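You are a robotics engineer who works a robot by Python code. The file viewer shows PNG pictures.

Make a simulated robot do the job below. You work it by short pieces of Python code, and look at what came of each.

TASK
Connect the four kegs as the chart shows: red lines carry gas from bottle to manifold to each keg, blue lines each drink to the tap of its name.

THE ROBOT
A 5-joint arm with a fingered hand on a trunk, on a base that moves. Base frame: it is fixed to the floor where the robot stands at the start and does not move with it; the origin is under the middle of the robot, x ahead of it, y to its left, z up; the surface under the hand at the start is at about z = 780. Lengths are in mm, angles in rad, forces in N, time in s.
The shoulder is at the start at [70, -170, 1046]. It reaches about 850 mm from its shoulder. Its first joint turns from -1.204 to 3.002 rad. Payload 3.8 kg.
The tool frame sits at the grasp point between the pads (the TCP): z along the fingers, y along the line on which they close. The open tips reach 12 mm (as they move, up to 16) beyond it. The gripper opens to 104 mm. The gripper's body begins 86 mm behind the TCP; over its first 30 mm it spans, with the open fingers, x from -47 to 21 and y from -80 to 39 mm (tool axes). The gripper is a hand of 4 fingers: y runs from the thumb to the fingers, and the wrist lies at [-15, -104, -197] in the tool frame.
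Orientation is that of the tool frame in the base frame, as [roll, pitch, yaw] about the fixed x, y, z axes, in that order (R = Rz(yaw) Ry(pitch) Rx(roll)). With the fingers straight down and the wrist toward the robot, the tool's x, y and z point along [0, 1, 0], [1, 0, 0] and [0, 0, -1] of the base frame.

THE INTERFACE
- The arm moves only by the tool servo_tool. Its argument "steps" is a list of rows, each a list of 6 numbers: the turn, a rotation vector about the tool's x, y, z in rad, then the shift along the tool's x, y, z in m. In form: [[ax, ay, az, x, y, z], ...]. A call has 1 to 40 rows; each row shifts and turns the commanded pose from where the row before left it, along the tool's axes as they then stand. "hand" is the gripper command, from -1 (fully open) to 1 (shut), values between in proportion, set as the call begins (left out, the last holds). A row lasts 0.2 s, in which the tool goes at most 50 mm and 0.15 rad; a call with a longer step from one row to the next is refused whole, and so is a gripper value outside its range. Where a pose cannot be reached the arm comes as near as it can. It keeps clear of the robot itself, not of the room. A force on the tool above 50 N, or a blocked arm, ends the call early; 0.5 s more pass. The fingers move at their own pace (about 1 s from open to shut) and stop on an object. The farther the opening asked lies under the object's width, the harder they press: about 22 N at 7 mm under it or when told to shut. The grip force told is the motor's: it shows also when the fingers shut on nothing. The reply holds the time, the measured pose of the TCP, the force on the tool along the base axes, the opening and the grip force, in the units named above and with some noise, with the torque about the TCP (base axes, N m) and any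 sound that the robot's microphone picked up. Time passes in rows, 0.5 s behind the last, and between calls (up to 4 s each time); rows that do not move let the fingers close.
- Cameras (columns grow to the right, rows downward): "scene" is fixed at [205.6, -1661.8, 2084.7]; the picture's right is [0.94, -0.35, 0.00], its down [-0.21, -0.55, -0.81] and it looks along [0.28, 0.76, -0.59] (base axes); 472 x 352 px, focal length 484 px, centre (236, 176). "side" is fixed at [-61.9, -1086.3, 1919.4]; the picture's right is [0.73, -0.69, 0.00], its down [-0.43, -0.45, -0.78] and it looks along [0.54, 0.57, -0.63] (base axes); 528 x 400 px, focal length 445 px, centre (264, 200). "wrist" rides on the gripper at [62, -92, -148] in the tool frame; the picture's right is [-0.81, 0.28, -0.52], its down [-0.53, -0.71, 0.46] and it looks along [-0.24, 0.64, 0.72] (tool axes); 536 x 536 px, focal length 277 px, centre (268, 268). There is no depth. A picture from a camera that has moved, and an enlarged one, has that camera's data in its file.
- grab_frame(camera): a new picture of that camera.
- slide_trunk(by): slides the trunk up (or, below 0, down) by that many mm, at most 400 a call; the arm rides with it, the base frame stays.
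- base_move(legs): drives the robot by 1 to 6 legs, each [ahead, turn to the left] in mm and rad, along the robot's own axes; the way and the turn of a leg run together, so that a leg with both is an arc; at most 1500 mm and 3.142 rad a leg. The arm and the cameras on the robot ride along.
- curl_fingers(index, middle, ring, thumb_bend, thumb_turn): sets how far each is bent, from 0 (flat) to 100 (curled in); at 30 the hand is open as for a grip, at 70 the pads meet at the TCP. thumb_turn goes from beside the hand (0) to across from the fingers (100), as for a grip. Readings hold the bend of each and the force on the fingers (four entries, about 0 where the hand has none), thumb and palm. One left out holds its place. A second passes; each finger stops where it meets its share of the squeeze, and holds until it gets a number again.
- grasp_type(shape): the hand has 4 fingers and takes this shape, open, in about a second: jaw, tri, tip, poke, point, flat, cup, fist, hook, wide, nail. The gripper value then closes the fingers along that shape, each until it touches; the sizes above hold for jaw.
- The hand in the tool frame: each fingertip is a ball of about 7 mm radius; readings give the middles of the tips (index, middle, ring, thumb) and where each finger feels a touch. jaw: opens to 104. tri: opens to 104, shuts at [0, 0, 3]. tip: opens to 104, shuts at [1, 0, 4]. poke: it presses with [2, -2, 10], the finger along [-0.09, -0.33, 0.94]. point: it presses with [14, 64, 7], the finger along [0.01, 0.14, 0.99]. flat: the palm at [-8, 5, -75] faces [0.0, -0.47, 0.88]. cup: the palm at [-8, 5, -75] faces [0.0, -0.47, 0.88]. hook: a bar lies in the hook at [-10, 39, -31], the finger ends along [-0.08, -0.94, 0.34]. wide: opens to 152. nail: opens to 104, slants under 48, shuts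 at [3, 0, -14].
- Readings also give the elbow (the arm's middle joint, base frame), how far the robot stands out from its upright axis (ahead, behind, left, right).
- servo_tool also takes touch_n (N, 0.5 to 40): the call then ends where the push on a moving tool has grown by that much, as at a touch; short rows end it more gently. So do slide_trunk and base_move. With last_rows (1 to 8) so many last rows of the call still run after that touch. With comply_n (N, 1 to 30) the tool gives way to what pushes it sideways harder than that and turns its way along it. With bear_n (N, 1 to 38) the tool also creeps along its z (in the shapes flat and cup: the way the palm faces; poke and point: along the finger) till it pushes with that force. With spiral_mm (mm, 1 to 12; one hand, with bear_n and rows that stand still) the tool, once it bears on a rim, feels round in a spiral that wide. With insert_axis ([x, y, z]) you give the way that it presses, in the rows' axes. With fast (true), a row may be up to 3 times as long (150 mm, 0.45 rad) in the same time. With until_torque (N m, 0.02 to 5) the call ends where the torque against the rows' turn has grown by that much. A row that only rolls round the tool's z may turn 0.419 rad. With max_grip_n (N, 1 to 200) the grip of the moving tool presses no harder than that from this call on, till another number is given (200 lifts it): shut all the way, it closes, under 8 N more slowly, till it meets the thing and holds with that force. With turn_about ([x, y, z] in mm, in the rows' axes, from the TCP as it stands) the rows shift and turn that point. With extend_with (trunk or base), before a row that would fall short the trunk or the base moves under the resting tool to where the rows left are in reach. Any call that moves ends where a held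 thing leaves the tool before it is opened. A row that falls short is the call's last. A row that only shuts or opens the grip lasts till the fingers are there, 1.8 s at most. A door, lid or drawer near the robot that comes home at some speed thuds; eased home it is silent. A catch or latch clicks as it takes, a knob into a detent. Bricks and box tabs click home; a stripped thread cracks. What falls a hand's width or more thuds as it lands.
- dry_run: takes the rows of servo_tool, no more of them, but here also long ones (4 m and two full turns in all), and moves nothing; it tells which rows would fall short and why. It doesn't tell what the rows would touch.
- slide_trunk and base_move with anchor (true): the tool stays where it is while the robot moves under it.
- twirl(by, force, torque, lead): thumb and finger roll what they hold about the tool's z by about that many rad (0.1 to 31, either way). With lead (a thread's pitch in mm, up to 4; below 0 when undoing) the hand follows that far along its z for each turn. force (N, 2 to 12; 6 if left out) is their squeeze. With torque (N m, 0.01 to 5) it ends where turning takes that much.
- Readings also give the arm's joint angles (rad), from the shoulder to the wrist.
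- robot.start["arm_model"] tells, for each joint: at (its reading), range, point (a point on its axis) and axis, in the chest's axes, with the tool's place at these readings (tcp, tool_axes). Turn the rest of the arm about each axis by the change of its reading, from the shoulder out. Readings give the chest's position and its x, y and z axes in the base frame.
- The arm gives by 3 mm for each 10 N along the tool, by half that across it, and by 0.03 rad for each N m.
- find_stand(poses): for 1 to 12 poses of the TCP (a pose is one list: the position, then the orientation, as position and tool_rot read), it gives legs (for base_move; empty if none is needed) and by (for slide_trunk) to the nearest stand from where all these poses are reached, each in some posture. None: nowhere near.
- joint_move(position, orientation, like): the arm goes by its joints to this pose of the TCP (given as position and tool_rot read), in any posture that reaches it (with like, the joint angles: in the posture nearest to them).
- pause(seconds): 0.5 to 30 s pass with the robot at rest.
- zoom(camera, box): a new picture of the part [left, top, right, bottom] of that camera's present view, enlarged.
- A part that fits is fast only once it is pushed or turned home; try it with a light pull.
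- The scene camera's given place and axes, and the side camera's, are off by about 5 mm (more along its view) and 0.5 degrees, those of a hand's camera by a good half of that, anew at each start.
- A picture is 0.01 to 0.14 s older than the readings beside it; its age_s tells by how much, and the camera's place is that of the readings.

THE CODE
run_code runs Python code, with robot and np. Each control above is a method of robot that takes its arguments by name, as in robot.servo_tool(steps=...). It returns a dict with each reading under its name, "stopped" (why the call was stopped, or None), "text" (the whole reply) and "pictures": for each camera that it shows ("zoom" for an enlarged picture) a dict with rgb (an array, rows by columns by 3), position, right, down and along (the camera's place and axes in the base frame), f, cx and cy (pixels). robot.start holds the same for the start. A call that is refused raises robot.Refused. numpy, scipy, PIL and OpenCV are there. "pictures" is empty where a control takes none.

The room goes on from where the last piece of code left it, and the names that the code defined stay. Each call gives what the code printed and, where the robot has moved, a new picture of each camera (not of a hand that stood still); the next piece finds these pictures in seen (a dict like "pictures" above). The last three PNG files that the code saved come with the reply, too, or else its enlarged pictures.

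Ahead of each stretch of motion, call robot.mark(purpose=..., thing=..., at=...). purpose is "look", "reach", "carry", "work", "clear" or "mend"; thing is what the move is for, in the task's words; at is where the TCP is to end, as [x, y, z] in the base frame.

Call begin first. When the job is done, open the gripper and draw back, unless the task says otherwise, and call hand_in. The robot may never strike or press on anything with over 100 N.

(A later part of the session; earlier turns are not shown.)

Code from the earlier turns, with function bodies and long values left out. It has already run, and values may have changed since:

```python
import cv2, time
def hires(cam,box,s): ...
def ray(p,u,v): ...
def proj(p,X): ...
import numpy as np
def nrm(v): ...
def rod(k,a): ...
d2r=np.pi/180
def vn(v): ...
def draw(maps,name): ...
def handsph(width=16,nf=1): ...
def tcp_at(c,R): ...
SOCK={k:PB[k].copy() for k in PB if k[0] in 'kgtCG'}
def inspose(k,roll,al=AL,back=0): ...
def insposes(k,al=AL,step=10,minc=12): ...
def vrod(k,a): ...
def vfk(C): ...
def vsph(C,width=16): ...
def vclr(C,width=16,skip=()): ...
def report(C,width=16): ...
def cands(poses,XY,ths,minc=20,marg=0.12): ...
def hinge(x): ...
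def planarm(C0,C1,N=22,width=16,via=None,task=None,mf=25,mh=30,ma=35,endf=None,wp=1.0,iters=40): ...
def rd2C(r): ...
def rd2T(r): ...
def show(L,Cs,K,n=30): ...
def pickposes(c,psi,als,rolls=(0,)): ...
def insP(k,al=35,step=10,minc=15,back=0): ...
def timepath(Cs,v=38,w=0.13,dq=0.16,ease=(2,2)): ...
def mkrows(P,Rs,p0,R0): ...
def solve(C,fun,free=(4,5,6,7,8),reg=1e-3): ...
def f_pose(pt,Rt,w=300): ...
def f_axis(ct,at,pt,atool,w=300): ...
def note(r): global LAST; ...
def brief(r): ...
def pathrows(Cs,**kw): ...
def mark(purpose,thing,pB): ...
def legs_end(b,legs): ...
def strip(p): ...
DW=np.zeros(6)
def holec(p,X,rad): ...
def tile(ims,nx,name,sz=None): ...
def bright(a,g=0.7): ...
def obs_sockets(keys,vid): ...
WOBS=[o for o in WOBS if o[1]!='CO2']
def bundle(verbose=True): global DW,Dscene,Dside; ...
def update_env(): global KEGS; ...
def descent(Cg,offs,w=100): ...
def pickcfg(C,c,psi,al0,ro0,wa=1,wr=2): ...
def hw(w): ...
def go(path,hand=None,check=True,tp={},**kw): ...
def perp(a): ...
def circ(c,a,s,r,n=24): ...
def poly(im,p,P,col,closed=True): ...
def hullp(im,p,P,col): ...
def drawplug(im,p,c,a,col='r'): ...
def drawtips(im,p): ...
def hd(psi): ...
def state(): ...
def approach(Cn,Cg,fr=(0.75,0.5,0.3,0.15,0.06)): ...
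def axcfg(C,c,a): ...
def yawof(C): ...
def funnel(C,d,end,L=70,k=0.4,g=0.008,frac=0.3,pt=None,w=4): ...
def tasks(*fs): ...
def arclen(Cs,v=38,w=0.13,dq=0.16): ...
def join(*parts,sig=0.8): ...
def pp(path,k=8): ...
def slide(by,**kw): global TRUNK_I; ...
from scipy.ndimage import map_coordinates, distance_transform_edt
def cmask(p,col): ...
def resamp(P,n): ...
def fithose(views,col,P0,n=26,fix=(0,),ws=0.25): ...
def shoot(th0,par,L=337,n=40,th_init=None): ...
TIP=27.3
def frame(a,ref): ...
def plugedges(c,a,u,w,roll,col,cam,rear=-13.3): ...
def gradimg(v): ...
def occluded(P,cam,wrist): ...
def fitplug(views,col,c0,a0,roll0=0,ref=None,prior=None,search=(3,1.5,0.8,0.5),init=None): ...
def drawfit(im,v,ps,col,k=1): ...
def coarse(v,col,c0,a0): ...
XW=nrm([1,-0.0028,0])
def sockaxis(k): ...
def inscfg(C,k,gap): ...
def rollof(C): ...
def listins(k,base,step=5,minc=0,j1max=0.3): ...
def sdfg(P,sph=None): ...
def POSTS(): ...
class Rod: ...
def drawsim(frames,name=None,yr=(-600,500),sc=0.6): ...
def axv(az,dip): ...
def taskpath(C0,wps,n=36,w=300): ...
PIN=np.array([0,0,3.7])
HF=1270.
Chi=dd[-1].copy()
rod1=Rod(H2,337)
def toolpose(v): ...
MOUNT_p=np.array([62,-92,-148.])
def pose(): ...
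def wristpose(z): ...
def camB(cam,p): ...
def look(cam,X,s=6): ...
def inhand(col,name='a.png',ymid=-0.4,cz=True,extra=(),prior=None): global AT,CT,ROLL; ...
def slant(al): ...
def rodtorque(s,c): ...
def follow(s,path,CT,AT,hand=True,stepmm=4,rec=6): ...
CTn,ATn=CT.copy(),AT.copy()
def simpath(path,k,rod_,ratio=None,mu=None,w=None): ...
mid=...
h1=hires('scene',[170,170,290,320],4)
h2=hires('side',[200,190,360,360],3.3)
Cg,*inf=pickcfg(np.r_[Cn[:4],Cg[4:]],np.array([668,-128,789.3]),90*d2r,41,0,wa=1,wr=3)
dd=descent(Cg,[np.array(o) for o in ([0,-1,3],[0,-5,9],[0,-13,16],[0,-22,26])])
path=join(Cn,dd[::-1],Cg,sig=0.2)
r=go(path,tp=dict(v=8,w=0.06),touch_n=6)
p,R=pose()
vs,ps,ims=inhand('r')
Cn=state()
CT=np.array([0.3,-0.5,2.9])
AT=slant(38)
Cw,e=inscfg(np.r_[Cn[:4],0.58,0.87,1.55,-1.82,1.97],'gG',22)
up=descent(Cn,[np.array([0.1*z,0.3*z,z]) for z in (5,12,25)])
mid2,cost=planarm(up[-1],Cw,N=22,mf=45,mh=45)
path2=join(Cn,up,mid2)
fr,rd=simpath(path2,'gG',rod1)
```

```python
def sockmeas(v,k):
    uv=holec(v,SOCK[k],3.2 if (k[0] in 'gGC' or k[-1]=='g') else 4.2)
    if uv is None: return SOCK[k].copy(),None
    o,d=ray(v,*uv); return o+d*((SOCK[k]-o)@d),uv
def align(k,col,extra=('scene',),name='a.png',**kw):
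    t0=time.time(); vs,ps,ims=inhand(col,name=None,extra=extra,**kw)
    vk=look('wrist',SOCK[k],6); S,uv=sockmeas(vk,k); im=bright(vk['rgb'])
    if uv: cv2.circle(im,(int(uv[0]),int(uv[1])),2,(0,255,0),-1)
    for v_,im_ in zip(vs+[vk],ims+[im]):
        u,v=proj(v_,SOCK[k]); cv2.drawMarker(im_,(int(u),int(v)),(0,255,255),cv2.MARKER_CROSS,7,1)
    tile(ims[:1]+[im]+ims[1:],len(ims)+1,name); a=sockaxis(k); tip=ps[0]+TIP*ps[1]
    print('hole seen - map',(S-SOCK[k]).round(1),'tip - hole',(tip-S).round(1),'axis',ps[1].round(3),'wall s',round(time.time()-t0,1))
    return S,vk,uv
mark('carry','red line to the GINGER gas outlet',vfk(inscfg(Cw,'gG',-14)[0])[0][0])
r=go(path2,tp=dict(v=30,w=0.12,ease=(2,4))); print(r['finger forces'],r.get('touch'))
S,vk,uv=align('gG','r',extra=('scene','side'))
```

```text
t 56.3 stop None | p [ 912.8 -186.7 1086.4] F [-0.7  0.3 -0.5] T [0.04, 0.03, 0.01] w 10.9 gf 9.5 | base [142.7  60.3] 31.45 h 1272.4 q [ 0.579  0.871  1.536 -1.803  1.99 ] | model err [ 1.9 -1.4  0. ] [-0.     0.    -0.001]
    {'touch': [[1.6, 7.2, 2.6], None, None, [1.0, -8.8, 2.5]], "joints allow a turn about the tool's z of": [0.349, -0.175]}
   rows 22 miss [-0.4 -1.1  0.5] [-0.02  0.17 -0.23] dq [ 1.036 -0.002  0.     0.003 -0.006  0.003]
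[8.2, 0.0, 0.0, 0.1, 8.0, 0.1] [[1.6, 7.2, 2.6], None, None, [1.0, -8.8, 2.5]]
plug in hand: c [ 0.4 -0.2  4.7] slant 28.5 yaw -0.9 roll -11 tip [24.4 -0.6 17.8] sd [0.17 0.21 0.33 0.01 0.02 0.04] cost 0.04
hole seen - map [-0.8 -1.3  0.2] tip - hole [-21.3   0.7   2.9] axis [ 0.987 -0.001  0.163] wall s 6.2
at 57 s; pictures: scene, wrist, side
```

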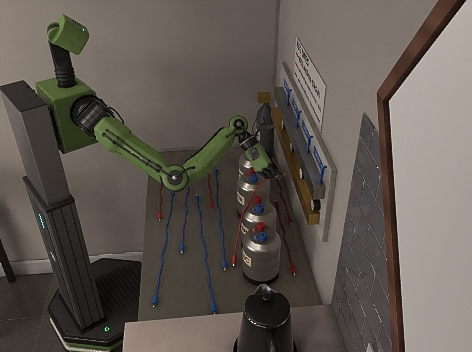

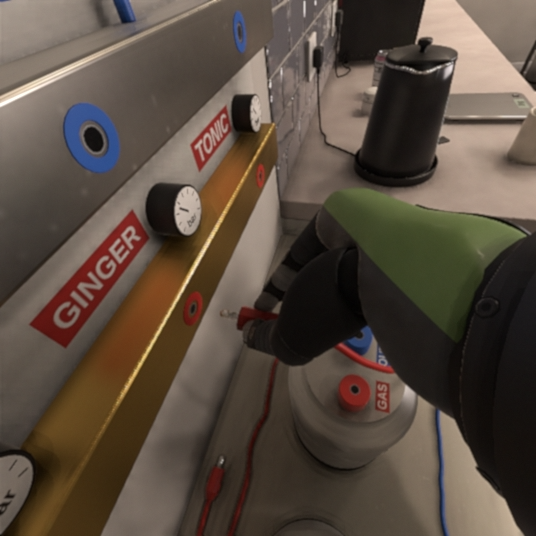

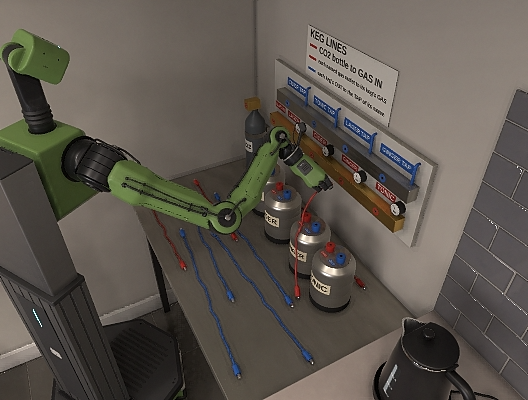

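```python
def align(k,col,extra=('scene',),name='a.png',**kw):
    t0=time.time(); vs,ps,ims=inhand(col,name=None,extra=extra,**kw)
    vk=look('wrist',SOCK[k],6); S,uv=sockmeas(vk,k); im=bright(vk['rgb'])
    if uv: cv2.circle(im,(int(uv[0]),int(uv[1])),2,(0,255,0),-1)
    for v_,im_ in zip(vs+[vk],ims+[im]):
        u,v=proj(v_,SOCK[k]); cv2.drawMarker(im_,(int(u),int(v)),(0,255,255),cv2.MARKER_CROSS,7,1)
    tile(ims[:1]+[im]+ims[1:],2,name); a=sockaxis(k); tip=ps[0]+TIP*ps[1]
    print('hole seen - map',(S-SOCK[k]).round(1),'tip - hole',(tip-S).round(1),'axis',ps[1].round(3),'wall s',round(time.time()-t0,1))
    return S,vk,uv
S,vk,uv=align('gG','r',extra=('scene','side'))
ims=obs_sockets(['gG','gT','tL','tG','kGg'],'w3'); tile(ims,7,'b.png')
bundle(); update_env()
```

```text
plug in hand: c [ 0.5 -0.2  3.9] slant 31.9 yaw -3.8 roll 11 tip [23.6 -2.  18.3] sd [0.21 0.2  0.31 0.01 0.02 0.02] cost 0.03
hole seen - map [-0.8 -1.3  0.2] tip - hole [-21.6   2.2   2.1] axis [0.993 0.053 0.108] wall s 4.7
gG [ 1.3 -1.2]; gT [0.7 0.5]; tL [2.4 1.2]; tG [-5.3  0.4]; kGg [-0.2 -2.1]; cost 30.79049031702523 290 DW [-2.1282  1.2425  2.113  -0.0044  0.0001  0.0035] +- [1.0426 0.8116 1.9325 0.0023 0.0014 0.0024] z [ 991.4 1083.6 1203.   789.6]
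[[-0.1448 -0.0122  0.3318  0.0009 -0.0011 -0.0003]
 [ 0.2247  0.0649 -0.8698  0.0011 -0.0001  0.0016]
 [ 0.0782 -0.1156 -0.3976 -0.0004  0.      0.0002]
 [-0.0904  0.056   0.6491  0.0045  0.001  -0.0004]]
{'CO2': [926.3, 408.5, 1090.5], 'GASIN': [965.4, 253.1, 1083.5], 'gL': [965.1, 153.4, 1083.5], 'gC': [964.6, -15.9, 1083.6], 'gG': [964.0, -185.4, 1083.7], 'gT': [963.3, -354.3, 1083.4], 'tC': [964.9, 153.8, 1203.0], 'tT': [964.5, -15.7, 1203.0], 'tL': [963.6, -185.3, 1202.8], 'tG': [967.7, -353.5, 1203.1], 'kLg': [874.1, 153.3, 991.4], 'kLo': [874.0, 101.6, 991.4], 'kCg': [849.5, -1.0, 991.4], 'kCo': [849.3, -52.8, 991.4], 'kGg': [843.2, -186.3, 991.3], 'kGo': [843.0, -238.2, 991.4], 'kTg': [831.4, -333.0, 991.4], 'kTo': [831.3, -384.8, 991.4]}
at 57 s; pictures: a.png, b.png
```

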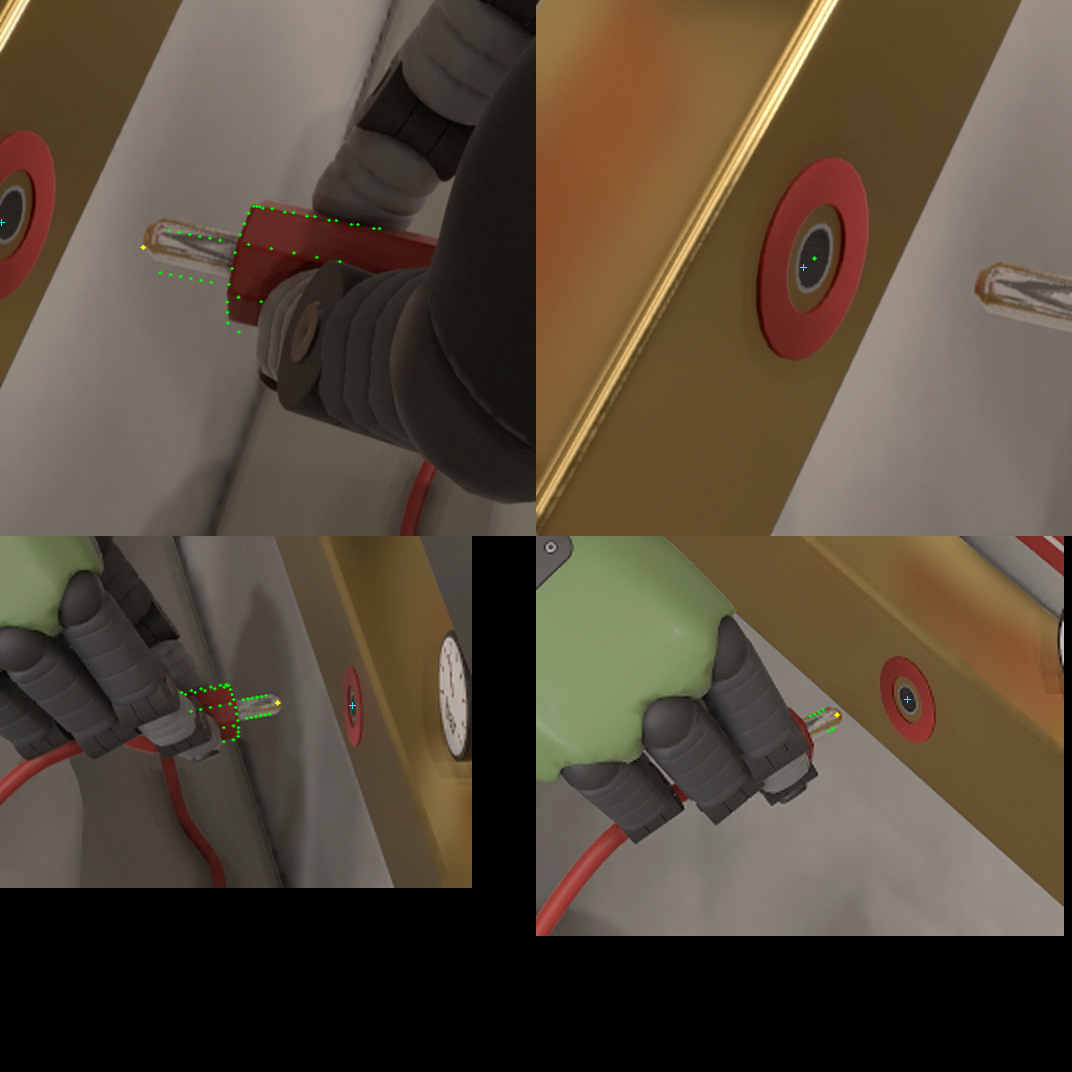

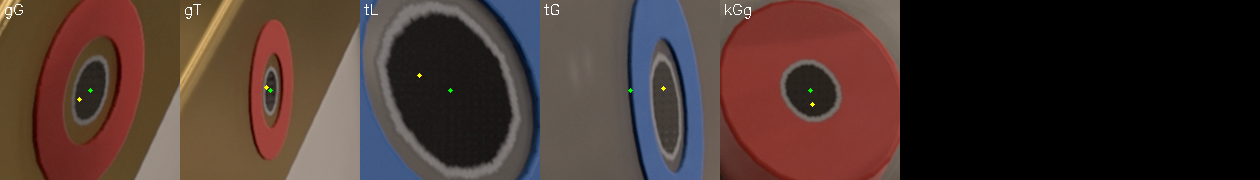

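```python
WOBS=[o for o in WOBS if not(o[0]=='w3' and o[1]=='tG')]
bundle(); update_env()
def edgescore(v,ps,col):
    c,a,u,w,ro=ps; P,T,Wt=plugedges(c,a,u,w,ro,col,v['position']); k=~occluded(P,v['position'],True); P,T,Wt=P[k],T[k],Wt[k]
    uv=proj(v,P); tt=proj(v,P+0.1*T)-uv; tt/=np.linalg.norm(tt,axis=1)[:,None]; nn=np.c_[-tt[:,1],tt[:,0]]; gx,gy=gradimg(v); Q=uv-0.5
    G=np.stack([map_coordinates(gx[...,ch],[Q[:,1],Q[:,0]],order=1)*nn[:,0]+map_coordinates(gy[...,ch],[Q[:,1],Q[:,0]],order=1)*nn[:,1] for ch in range(3)],-1)
    return (np.tanh(np.linalg.norm(G,axis=1)/0.2)*Wt).sum()/Wt.sum()
def ringc(v,k,rad):
    """centre of the hole by an ellipse template: dark inside, light rim"""
    a=sockaxis(k); g=cv2.GaussianBlur(v['rgb'].astype(np.float32).mean(2),(0,0),0.8); u,w=perp(a); best=None
    t=np.linspace(0,2*np.pi,28,endpoint=False)[:,None]; cir=np.cos(t)*u+np.sin(t)*w
    inn=proj(v,SOCK[k]+np.vstack([cir*rad*0.8,cir*rad*0.45])); rim=proj(v,SOCK[k]+cir*(rad+0.3)); sc=v['f']/np.linalg.norm(SOCK[k]-v['position'])
    off=np.zeros(2)
    for rng,stp in ((3.5,0.25),(0.3,0.05)):
        d=np.arange(-rng,rng+1e-6,stp)*sc; D=np.stack(np.meshgrid(d,d),-1).reshape(-1,2)+off
        f=lambda P:map_coordinates(g,[(P[None,:,1]+D[:,1:]-0.5),(P[None,:,0]+D[:,:1]-0.5)],order=1,mode='nearest')
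        s=np.log(f(rim)+5).mean(1)-np.log(f(inn)+5).mean(1); off=D[s.argmax()]
    return proj(v,SOCK[k])+off,s.max()
HR={'r':3.0,'b':4.0}
def tie(v,k,col,thr=0.25):
    uv,s=ringc(v,k,HR[col]); o,d=ray(v,*uv); sh=SOCK[k]-(o+d*((SOCK[k]-o)@d))
    if s<thr: return v,None,s
    q=dict(v); q['position']=v['position']+sh; return q,sh,s
def align(k,col,extra=('scene','side'),name='a.png',ymid=-0.5,cz=True):
    global CT,AT,ROLL,SHIFT
    p,R=pose(); tip=p+R@(CT+AT*TIP); cen=p+R@(CT+AT*4); gap=np.linalg.norm(cen-SOCK[k])
    s=float(np.clip(536/(277/185*(gap+24)),2.5,6)); v=look('wrist',(cen+SOCK[k])/2,s)
    fx=[look(cm,(tip+SOCK[k])/2,12) for cm in extra]
    v,sh,sc=tie(v,k,col); msg='hole: wrist %s %.2f'%(None if sh is None else sh.round(1),sc); SHIFT=np.zeros(3) if sh is None else sh; p=p+SHIFT
    c0=CT.copy(); c0[1]=ymid; a0=AT.copy(); a0[1]=0; a0=nrm(a0)
    c0,a0=coarse(v,col,p+R@c0,R@a0) if cz else (p+R@c0,R@a0)
    fits=[fitplug([v],col,c0,a0,ro,search=(1.2,0.7,0.4)) for ro in (-0.3,-0.15,0,0.15,0.3)]; ps,x,sd,cost=max(fits,key=lambda o:edgescore(v,o[0],col))
    msg+=' | wrist only tip %s score %.2f'%((ps[0]+TIP*ps[1]-SOCK[k]).round(1),edgescore(v,ps,col)); vs=[v]; shown=[]
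    for cm,f in zip(extra,fx):
        f,sh2,sc=tie(f,k,col); msg+=' | %s %s %.2f'%(cm,None if sh2 is None else sh2.round(1),sc); shown.append(f)
        if sh2 is not None and np.linalg.norm(sh2)<2.5: vs.append(f)
    if len(vs)>1:
        ro0=ps[4]-x[5]; ps,x,sd,cost=fitplug(vs,col,c0,a0,ro0,search=(0.8,0.5),init=x,prior=[6,1.0,5,0.06,0.3,0.15])
    CT=R.T@(ps[0]-p); AT=R.T@ps[1]; ROLL=ps[4]; print(msg)
    print('in hand',CT.round(1),'slant %.1f yaw %.1f'%(np.degrees(np.arctan2(AT[2],AT[0])),np.degrees(np.arcsin(AT[1]))),'| tip - hole',(ps[0]+TIP*ps[1]-SOCK[k]).round(1),'axis',ps[1].round(3))
    ims=[]
    for v_ in [v]+shown:
        im=bright(v_['rgb']); drawfit(im,v_,ps,col); u,w=proj(v_,SOCK[k]); cv2.drawMarker(im,(int(u),int(w)),(0,255,255),cv2.MARKER_CROSS,7,1); ims.append(im)
    if name: tile(ims,3,name)
    return ps
CT=np.array([0.4,-0.3,4]);AT=slant(29)
ps=align('gG','r')
```

```text
cost 7.815115016811344 288 DW [-3.5674  1.179   1.8208 -0.0036  0.0017  0.0026] +- [1.0454 0.7873 1.8789 0.002  0.0014 0.0022] z [ 991.2 1083.2 1202.8  789.4]
[[ 0.1327 -0.2494  0.0561  0.0008 -0.0002 -0.0008]
 [ 0.027   0.149  -0.6412  0.      0.0007  0.0004]
 [ 0.0765 -0.0416 -0.2485 -0.0011  0.0006 -0.0005]
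 [-0.1803  0.1551  1.1572 -0.0013 -0.0002  0.0001]]
{'CO2': [926.3, 407.2, 1090.5], 'GASIN': [965.4, 252.1, 1083.2], 'gL': [965.0, 152.4, 1083.2], 'gC': [964.5, -17.0, 1083.2], 'gG': [963.9, -186.5, 1083.2], 'gT': [963.2, -355.9, 1083.1], 'tC': [964.9, 152.6, 1202.8], 'tT': [964.5, -16.9, 1202.8], 'tL': [963.9, -186.4, 1202.8], 'tG': [963.2, -355.9, 1202.8], 'kLg': [873.7, 152.3, 991.2], 'kLo': [873.6, 100.5, 991.2], 'kCg': [849.1, -2.2, 991.2], 'kCo': [848.9, -54.0, 991.2], 'kGg': [842.7, -187.6, 991.2], 'kGo': [842.5, -239.5, 991.3], 'kTg': [830.8, -334.3, 991.3], 'kTo': [830.7, -386.2, 991.2]}
hole: wrist [0.4 0.1 0.2] 0.65 | wrist only tip [-21.9   1.    1.6] score 0.94 | scene None 0.25 | side [0.1 0.4 0.5] 0.54
in hand [-0.7 -0.4  4.5] slant 32.5 yaw -0.8 | tip - hole [-21.9   1.1   1.6] axis [0.996 0.002 0.095]
at 57 s; pictures: a.png
```

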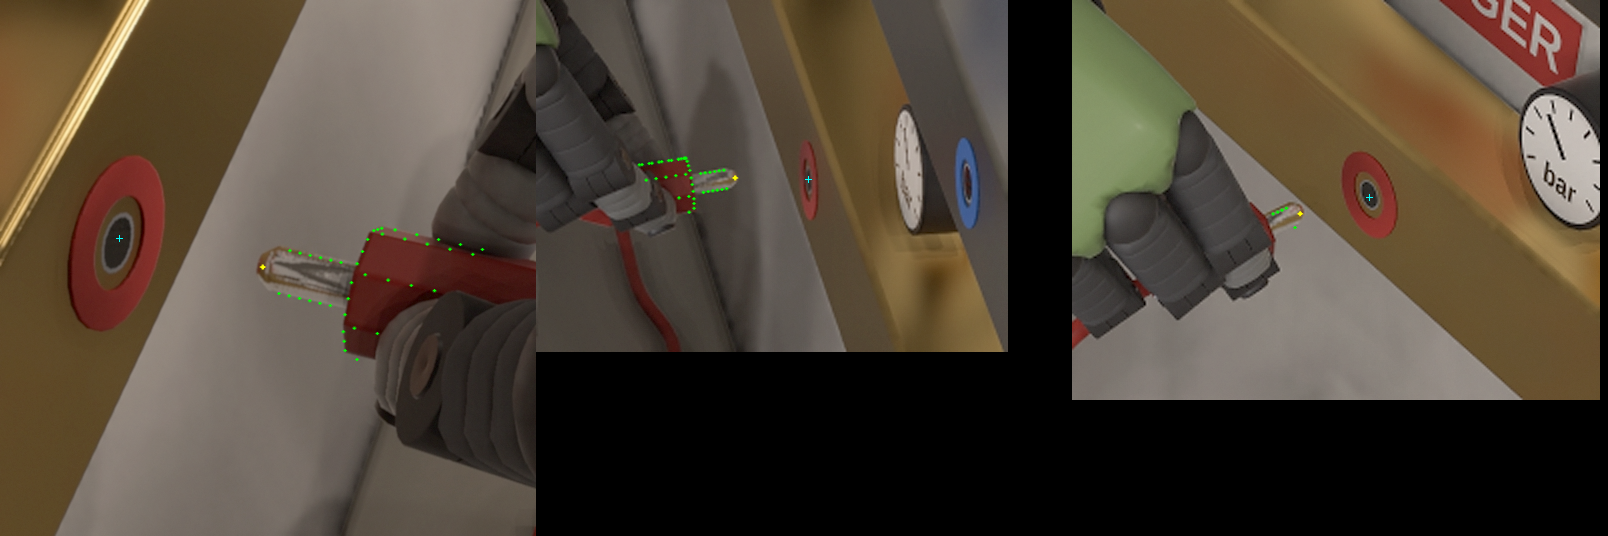

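```python
HR={'r':3.6,'b':4.7}
def finerows(Cs):
    P,Rs=vfk(Cs)[:2]; return mkrows(P[1:],Rs[1:],P[0],Rs[0])
def inspath(k,gaps,creep=0,lat=(0,0,0),blend=None):
    """configs from the present one to the tip at these gaps on the socket's axis"""
    Cn=state(); pf,Rf=[x[0] for x in vfk(Cn)[:2]]; p,R=pose(); off=(p+SHIFT+R@(CT+TIP*AT))-(pf+Rf@(CT+TIP*AT)); a=sockaxis(k); S=SOCK[k]-off+np.array(lat,float)
    tip0=pf+Rf@(CT+TIP*AT); a0=Rf@AT; e0=(tip0-S)-((tip0-S)@a)*a; out=[Cn]; n=len(gaps); blend=blend or n
    for i,g in enumerate(gaps):
        f=min(1,(i+1)/blend); f=f*f*(3-2*f); M=rod([0,1,0],creep*d2r*f); at=M@AT; tt=PIN+M@(CT+TIP*AT-PIN)
        C,e=solve(out[-1],f_axis(S-a*g+(1-f)*e0,nrm(a0*(1-f)+a*f),tt,at)); out.append(C)
        if e>0.3: print('ik err',g,e)
    return np.array(out)
def run(rows,**kw):
    r=note(robot.servo_tool(steps=rows,**kw)); brief(r); return r
ps=align('gG','r',name=None)
path=inspath('gG',[18,13,8,5,4],creep=1.5); print(report(path,12)); rows=finerows(path)
r=run(rows)
ps=align('gG','r')
```

```text
hole: wrist [ 0.4 -0.4  0.4] 1.07 | wrist only tip [-22.    0.2   1.3] score 0.94 | scene [-0.1  0.1  0.1] 0.32 | side [ 0.1 -0.   0.1] 0.91
in hand [-0.8 -0.4  4.7] slant 31.9 yaw -0.9 | tip - hole [-21.9   0.6   1.9] axis [0.994 0.002 0.105]
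fing 25@5 hand 51@5 arm 109@5 body 295@0 self 226@2 cam 90@0 jlim 0.19
t 58.0 stop None | p [ 930.  -187.5 1087.3] F [-0.4  0.3 -0.3] T [0.06, -0.04, 0.0] w 9.1 gf 9.7 | base [142.7  60.4] 31.44 h 1272.4 q [ 0.77   0.822  1.311 -1.813  1.838] | model err [ 0.1 -0.9 -0.5] [-0.001  0.001 -0.001]
    {'touch': [[0.9, 6.8, 3.7], None, None, [-0.1, -8.8, 2.6]], "joints allow a turn about the tool's z of": [0.0, 0.0]}
hole: wrist [ 0.5 -1.1  0.6] 0.67 | wrist only tip [-4.3 -0.9 -2.8] score 0.88 | scene [-0.3  0.1  0.1] 0.25 | side [ 0.2 -0.   0.1] 0.73
in hand [-1.7 -0.4  5.7] slant 34.0 yaw -0.4 | tip - hole [-4.2 -0.8 -2.7] axis [ 0.998 -0.002 -0.064]
at 58 s; pictures: scene, wrist, side, a.png
```

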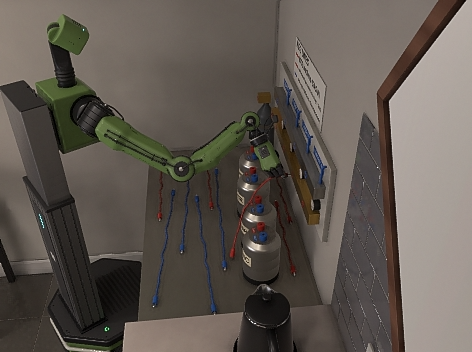

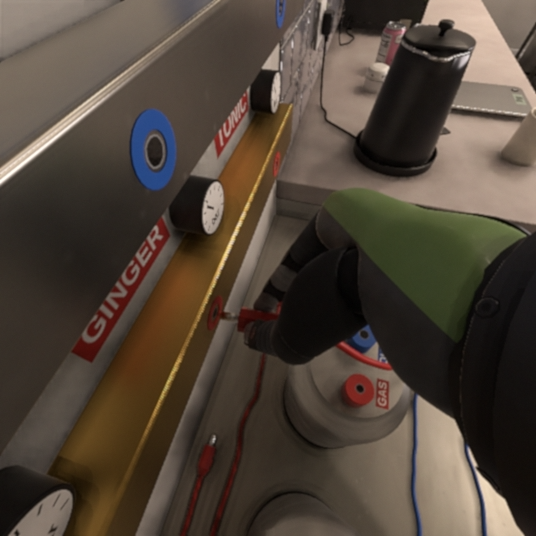

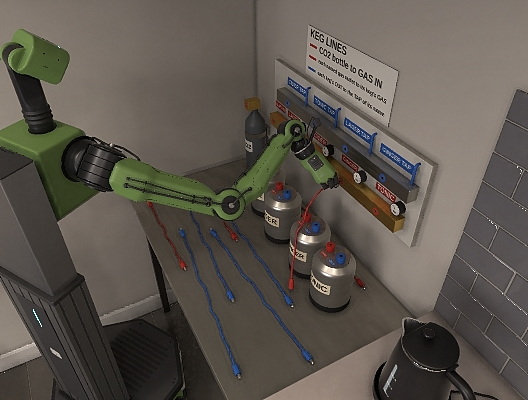

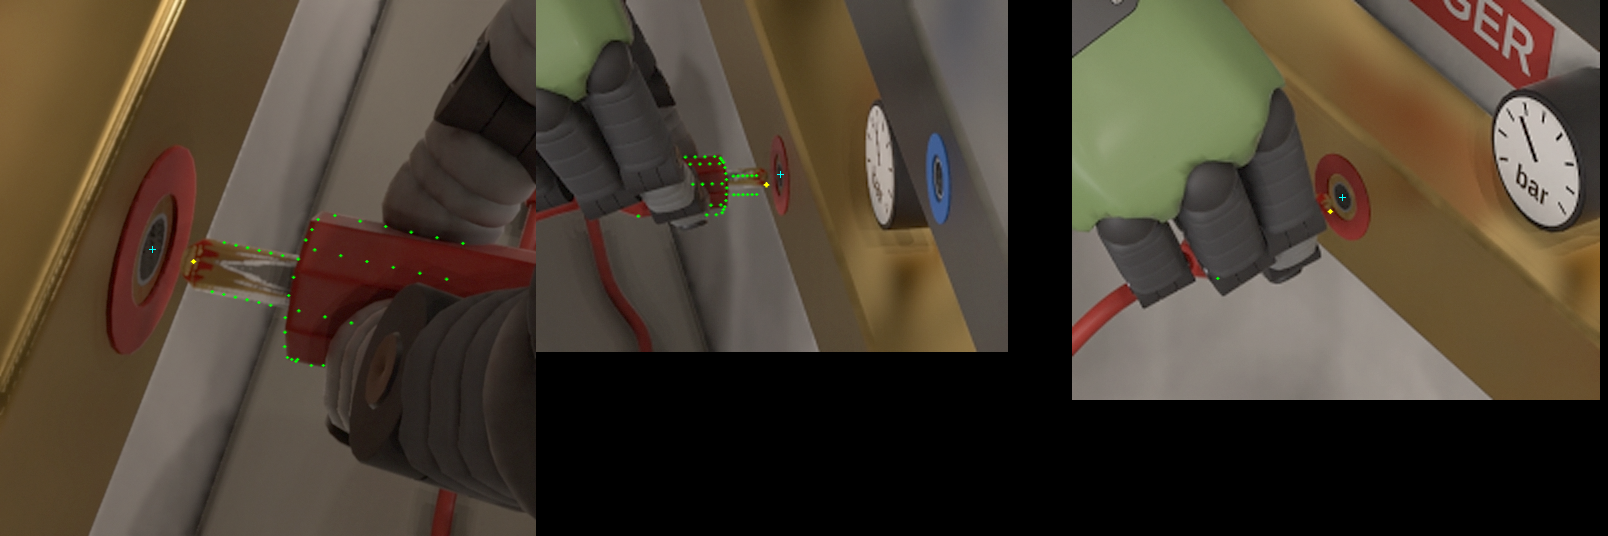

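```python
def align(k,col,extra=('scene','side'),name='a.png',ymid=-0.6,cz=True,quiet=False):
    global CT,AT,ROLL,SHIFT
    p,R=pose(); tip=p+R@(CT+AT*TIP); cen=p+R@(CT+AT*4); gap=np.linalg.norm(cen-SOCK[k])
    s=float(np.clip(536/(277/185*(gap+24)),2.5,6)); v=look('wrist',(cen+SOCK[k])/2,s)
    fx=[look(cm,(tip+SOCK[k])/2-sockaxis(k)*4,16) for cm in extra]
    v,sh,sc=tie(v,k,col,0.4); msg='hole: wrist %s %.2f'%(None if sh is None else sh.round(1),sc); SHIFT=np.zeros(3) if sh is None else sh; p=p+SHIFT
    c0=CT.copy(); c0[1]=ymid; a0=AT.copy(); a0[1]=0; a0=nrm(a0)
    c0,a0=coarse(v,col,p+R@c0,R@a0) if cz else (p+R@c0,R@a0)
    fits=[fitplug([v],col,c0,a0,ro,search=(1.2,0.7,0.4)) for ro in (-0.3,-0.15,0,0.15,0.3)]; fits.sort(key=lambda o:-edgescore(v,o[0],col)); ps,x,sd,cost=fits[0]
    msg+=' | wrist only tip %s score %.2f'%((ps[0]+TIP*ps[1]-SOCK[k]).round(1),edgescore(v,ps,col)); vs=[v]
    for cm,f in zip(extra,fx):
        f2,sh2,sc=tie(f,k,col,0.55); vs.append(f2 if sh2 is not None and np.linalg.norm(sh2)<1.5 else f); msg+=' | %s %s'%(cm,None if sh2 is None else sh2.round(1))
    if extra:
        los=nrm(ps[0]-v['position']); a_,u_,w_=frame(a0,R[:,1]); F=[]
        for dl in (-2,0,2):
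            xi=x.copy(); xi[:3]+=dl*np.array([los@a_,los@u_,los@w_]); F.append(fitplug(vs,col,c0,a0,ps[4]-x[5],search=(1.0,0.7,0.5),init=xi,prior=[6,1.2,5,0.06,0.3,0.15]))
        ps,x,sd,cost=max(F,key=lambda o:edgescore(v,o[0],col)+0.5*sum(np.nan_to_num(edgescore2(f,o[0],col)) for f in vs[1:]))
    CT=R.T@(ps[0]-p); AT=R.T@ps[1]; ROLL=ps[4]
    if not quiet: print(msg)
    print('in hand',CT.round(1),'slant %.1f yaw %.1f'%(np.degrees(np.arctan2(AT[2],AT[0])),np.degrees(np.arcsin(AT[1]))),'| tip - hole',(ps[0]+TIP*ps[1]-SOCK[k]).round(1),'axis',ps[1].round(3))
    ims=[]
    for v_ in vs:
        im=bright(v_['rgb']); drawfit(im,v_,ps,col); u,w=proj(v_,SOCK[k]); cv2.drawMarker(im,(int(u),int(w)),(0,255,255),cv2.MARKER_CROSS,7,1); ims.append(im)
    if name: tile(ims,3,name)
    return ps
def edgescore2(v,ps,col):
    c,a,u,w,ro=ps; P,T,Wt=plugedges(c,a,u,w,ro,col,v['position']); k=~occluded(P,v['position'],False)&(Wt>0.6); P,T,Wt=P[k],T[k],Wt[k]
    if len(P)<4: return 0
    uv=proj(v,P); tt=proj(v,P+0.1*T)-uv; tt/=np.linalg.norm(tt,axis=1)[:,None]; nn=np.c_[-tt[:,1],tt[:,0]]; gx,gy=gradimg(v); Q=uv-0.5
    G=np.stack([map_coordinates(gx[...,ch],[Q[:,1],Q[:,0]],order=1)*nn[:,0]+map_coordinates(gy[...,ch],[Q[:,1],Q[:,0]],order=1)*nn[:,1] for ch in range(3)],-1)
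    return np.tanh(np.linalg.norm(G,axis=1)/0.4).sum()/max(len(P),20)
ps=align('gG','r')
```

```text
hole: wrist [ 0.6 -0.9  0.6] 0.65 | wrist only tip [-4.2 -0.7 -2.7] score 0.88 | scene None | side [0.1 0.  0.1]
in hand [-1.6 -0.3  5.9] slant 32.7 yaw -1.4 | tip - hole [-3.9 -0.4 -2.2] axis [ 0.999  0.012 -0.039]
at 58 s; pictures: a.png
```

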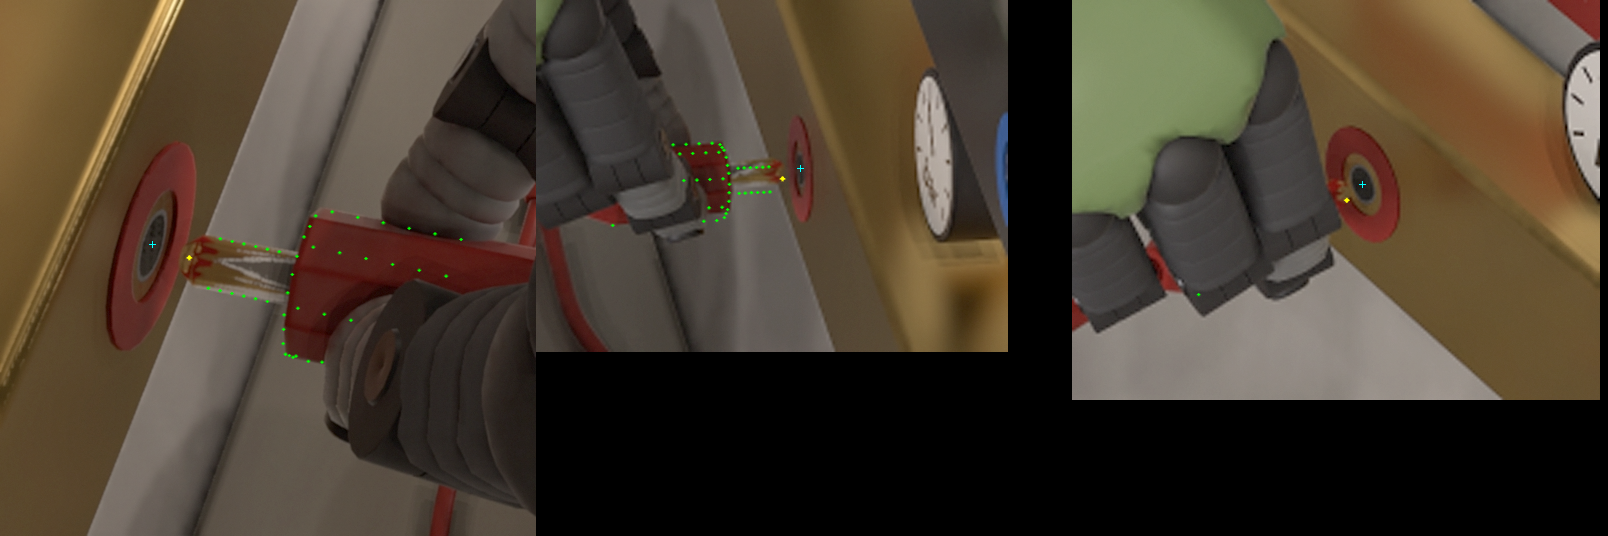

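```python
def nudge(d,dc=None):
    """move the fitted tip d mm toward the wrist camera (centre by dc)"""
    global CT,AT
    cam=MOUNT_p+DW[:3]; tip=CT+TIP*AT; tip=tip+d*nrm(cam-tip); CT=CT+(d*0.4 if dc is None else dc)*nrm(cam-CT); AT=nrm(tip-CT); CT=tip-TIP*AT
    print('now',CT.round(1),'slant %.1f yaw %.1f'%(np.degrees(np.arctan2(AT[2],AT[0])),np.degrees(np.arcsin(AT[1]))))
def tiprel(k):
    p,R=pose(); return (p+SHIFT+R@(CT+TIP*AT)-SOCK[k]).round(1),(R@AT).round(3)
nudge(2.2); print(tiprel('gG'))
path=inspath('gG',np.arange(2,-18,-2.),blend=1); rows=finerows(path)
mark('work','press the red plug into the GINGER gas outlet',vfk(path[-2])[0][0])
r=run(rows,touch_n=12); print(r['text']); print(tiprel('gG'))
v=look('wrist',SOCK['gG']-[10,0,0],5); v2=look('scene',SOCK['gG']-[10,0,0],16); tile([bright(v['rgb']),bright(v2['rgb'])],2,'a.png')
```

```text
now [-1.7 -0.7  4.9] slant 30.4 yaw -2.7
(array([-4.5,  0.3, -0.2]), array([1.   , 0.029, 0.004]))
t 61.0 stop stopped in row 10: the force on the tool changed by as much as was asked; the commanded pose now lies on the row's line, as far along as the tool got | p [ 945.4 -186.6 1086.6] F [-8.2 -1.   1.6] T [0.01, 0.01, -0.08] w 8.1 gf 21.7 | base [141.4  59.2] 31.45 h 1271.4 q [ 0.866  0.798  1.171 -1.775  1.845] | model err [0.8 0.7 0.7] [ 0.002 -0.001 -0.001]
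    {'touch': [[1.3, 6.9, 2.6], None, None, [-1.5, -8.2, 2.1]], "joints allow a turn about the tool's z of": [0.0, 0.0], 'stopped in row 10': "the force on the tool changed by as much as was asked; the commanded pose now lies on the row's line, as far along as the tool got"}
time_s: 61.0
position: [867.8, -419.0, 1086.6]
tool_rot: [-2.9, -0.503, -0.432]
ft_force: [-8.2, 1.1, 1.6]
ft_torque: [0.01, 0.01, -0.08]
grip_width: 8.1
gripper_force: 21.7
shape: tip
bend: [68.0, 100.0, 100.0, 67.0, 100.0]
finger forces: [20.8, 0.1, 0.0, 0.0, 20.2, 0.1]
fingertips: [[1.2, 9.5, 3.3], [-8.2, -1.7, -59.3], [-25.7, -4.5, -64.8], [-0.9, -9.9, 1.9]]
touch: [[1.3, 6.9, 2.6], -, -, [-1.5, -8.2, 2.1]]
joint angles: [0.866, 0.798, 0.0, 1.171, 0.0, -1.775, 1.845]
elbow: [531.2, -295.8, 1138.1]
joints allow a turn about the tool's z of: [0.0, 0.0]
trunk travel left (down, up): [-724.0, 216.0]
robot x, y, heading: [153.8, 20.3, 0.295]
stands out: [589.0, 272.0, 309.0, 662.0]
chest position: [151.8, 21.6, 1271.4]
chest axes: [[0.9571, 0.2898, 0.0016], [-0.2898, 0.9571, -0.0005], [-0.0017, 0.0, 1.0]]
stopped in row 10: the force on the tool changed by as much as was asked; the commanded pose now lies on the row's line, as far along as the tool got
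(array([11.3,  0.2, -1.2]), array([ 1.   , -0.01 , -0.006]))
at 61 s; pictures: scene, wrist, side, a.png
```

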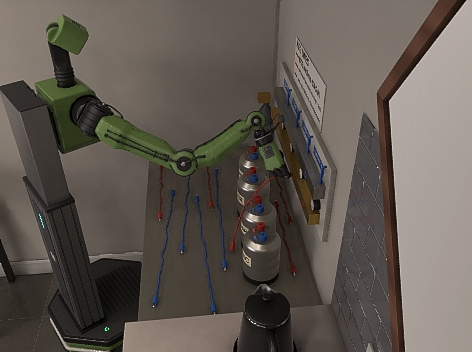

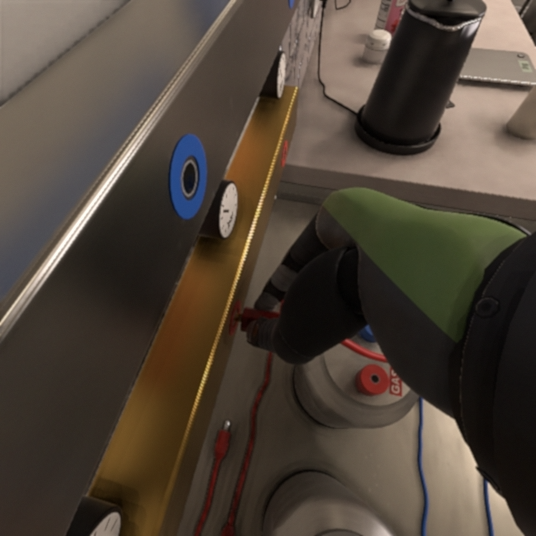

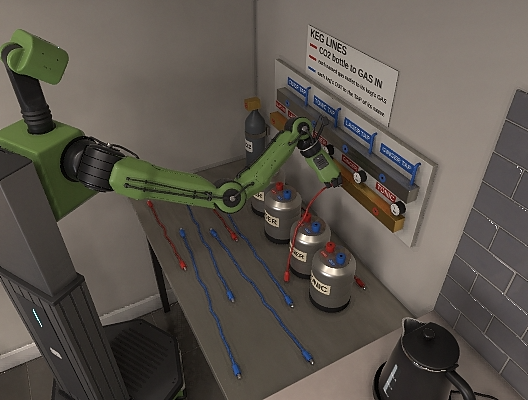

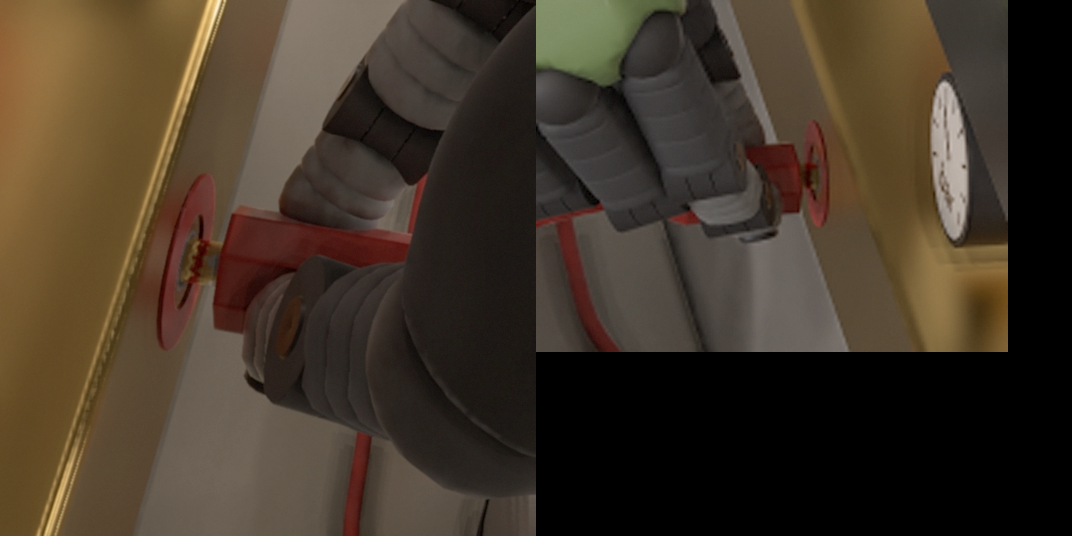

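```python
def pushrows(k,ds):
    """rows that move the plug along the socket's axis from where it is, keeping its direction"""
    Cn=state(); pf,Rf=[x[0] for x in vfk(Cn)[:2]]; a=sockaxis(k); tt=CT+TIP*AT; out=[Cn]
    for d in ds: out.append(solve(out[-1],f_axis(pf+Rf@tt+a*d,Rf@AT,tt,AT))[0])
    return finerows(np.array(out))
r=run(pushrows('gG',np.arange(1.5,12,1.5)),touch_n=16); print(tiprel('gG'),r['finger forces'])
v=look('wrist',SOCK['gG']-[10,0,0],5); v2=look('scene',SOCK['gG']-[10,0,0],16); tile([bright(v['rgb']),bright(v2['rgb'])],2,'a.png')
```

```text
t 62.7 stop None | p [ 951.6 -185.9 1087.6] F [-16.4  -0.6  -2.3] T [-0.01, 0.07, -0.04] w 8.2 gf 22.3 | base [139.9  59.1] 31.45 h 1271.9 q [ 0.906  0.789  1.107 -1.744  1.834] | model err [0.5 1.1 2. ] [ 0.002 -0.003  0.   ]
    {'touch': [[0.2, 7.5, 3.7], None, None, [-0.8, -7.3, 2.9]], "joints allow a turn about the tool's z of": [0.0, 0.0], 'heard': 'snap'}
(array([18.8,  0.9, -1.5]), array([ 1.   , -0.008, -0.008])) [20.2, 0.1, 0.1, 0.0, 19.7, 0.0]
at 63 s; pictures: scene, wrist, side, a.png
```

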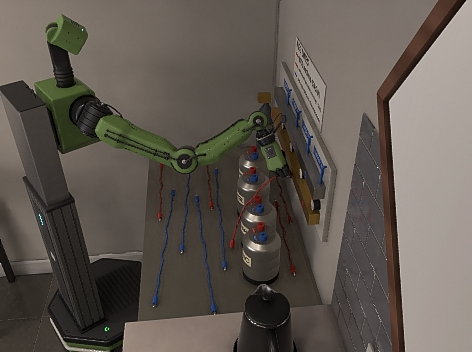

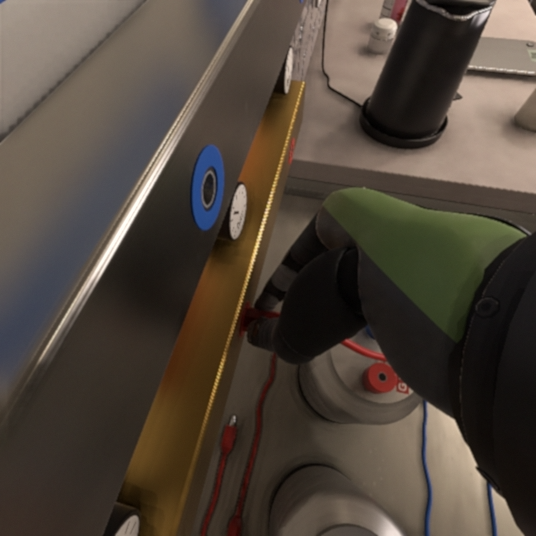

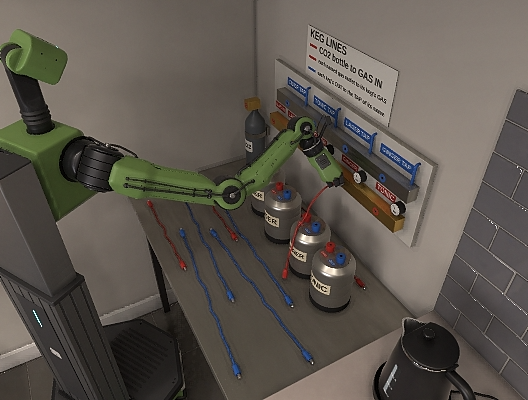

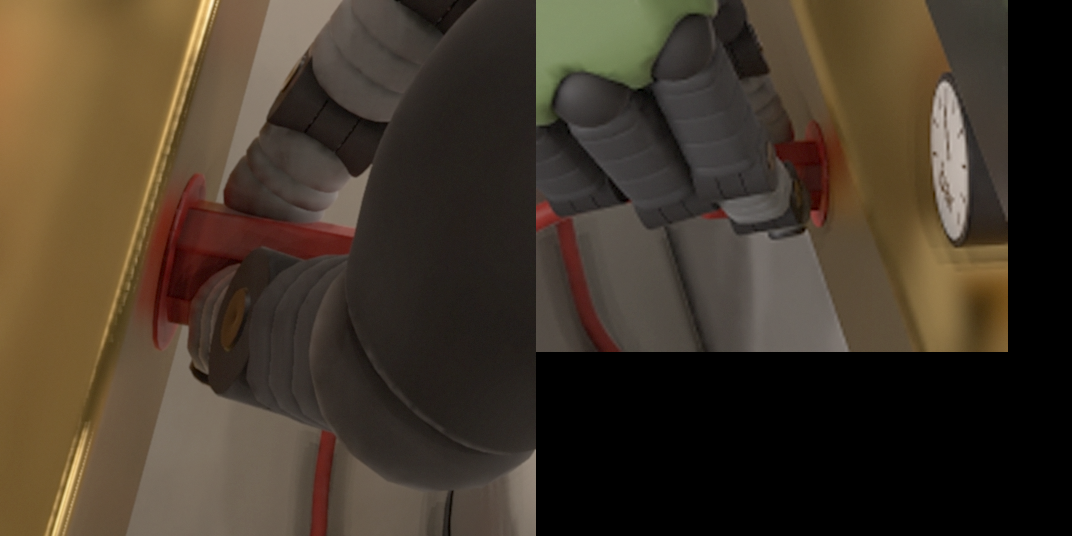

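```python
mark('work','light pull on the plug in the GINGER gas outlet',pose()[0]-XW*4)
r=run(pushrows('gG',[-2,-4,-5.5,-6.5])+[[0]*6]*2); print(tiprel('gG'),r['finger forces'])
v=look('wrist',SOCK['gG']-[10,0,0],5); v2=look('scene',SOCK['gG']-[10,0,0],16); tile([bright(v['rgb']),bright(v2['rgb'])],2,'a.png')
h1=hires('scene',[215,160,294,270],6); h2=hires('side',[260,180,348,313],6); tile([bright(h1['rgb']),bright(h2['rgb'])],2,'b.png')
```

```text
t 64.2 stop None | p [ 949.2 -185.7 1087.1] F [-5.7 -1.8 -0.4] T [-0.02, -0.01, 0.05] w 8.4 gf 22.3 | base [141.9  58.8] 31.44 h 1271.7 q [ 0.883  0.792  1.147 -1.759  1.84 ] | model err [-0.1  0.1  0.5] [ 0.     0.001 -0.   ]
    {'mean force': [-5.84, 0.12, -0.36], 'touch': [[1.4, 8.2, 3.2], None, None, [1.4, -7.8, 1.9]], "joints allow a turn about the tool's z of": [0.0, 0.0]}
(array([15.5,  2.1, -0.7]), array([ 1.   , -0.005, -0.003])) [20.3, 0.0, 0.0, 0.1, 19.0, 0.0]
at 64 s; pictures: scene, wrist, side, a.png, b.png
```

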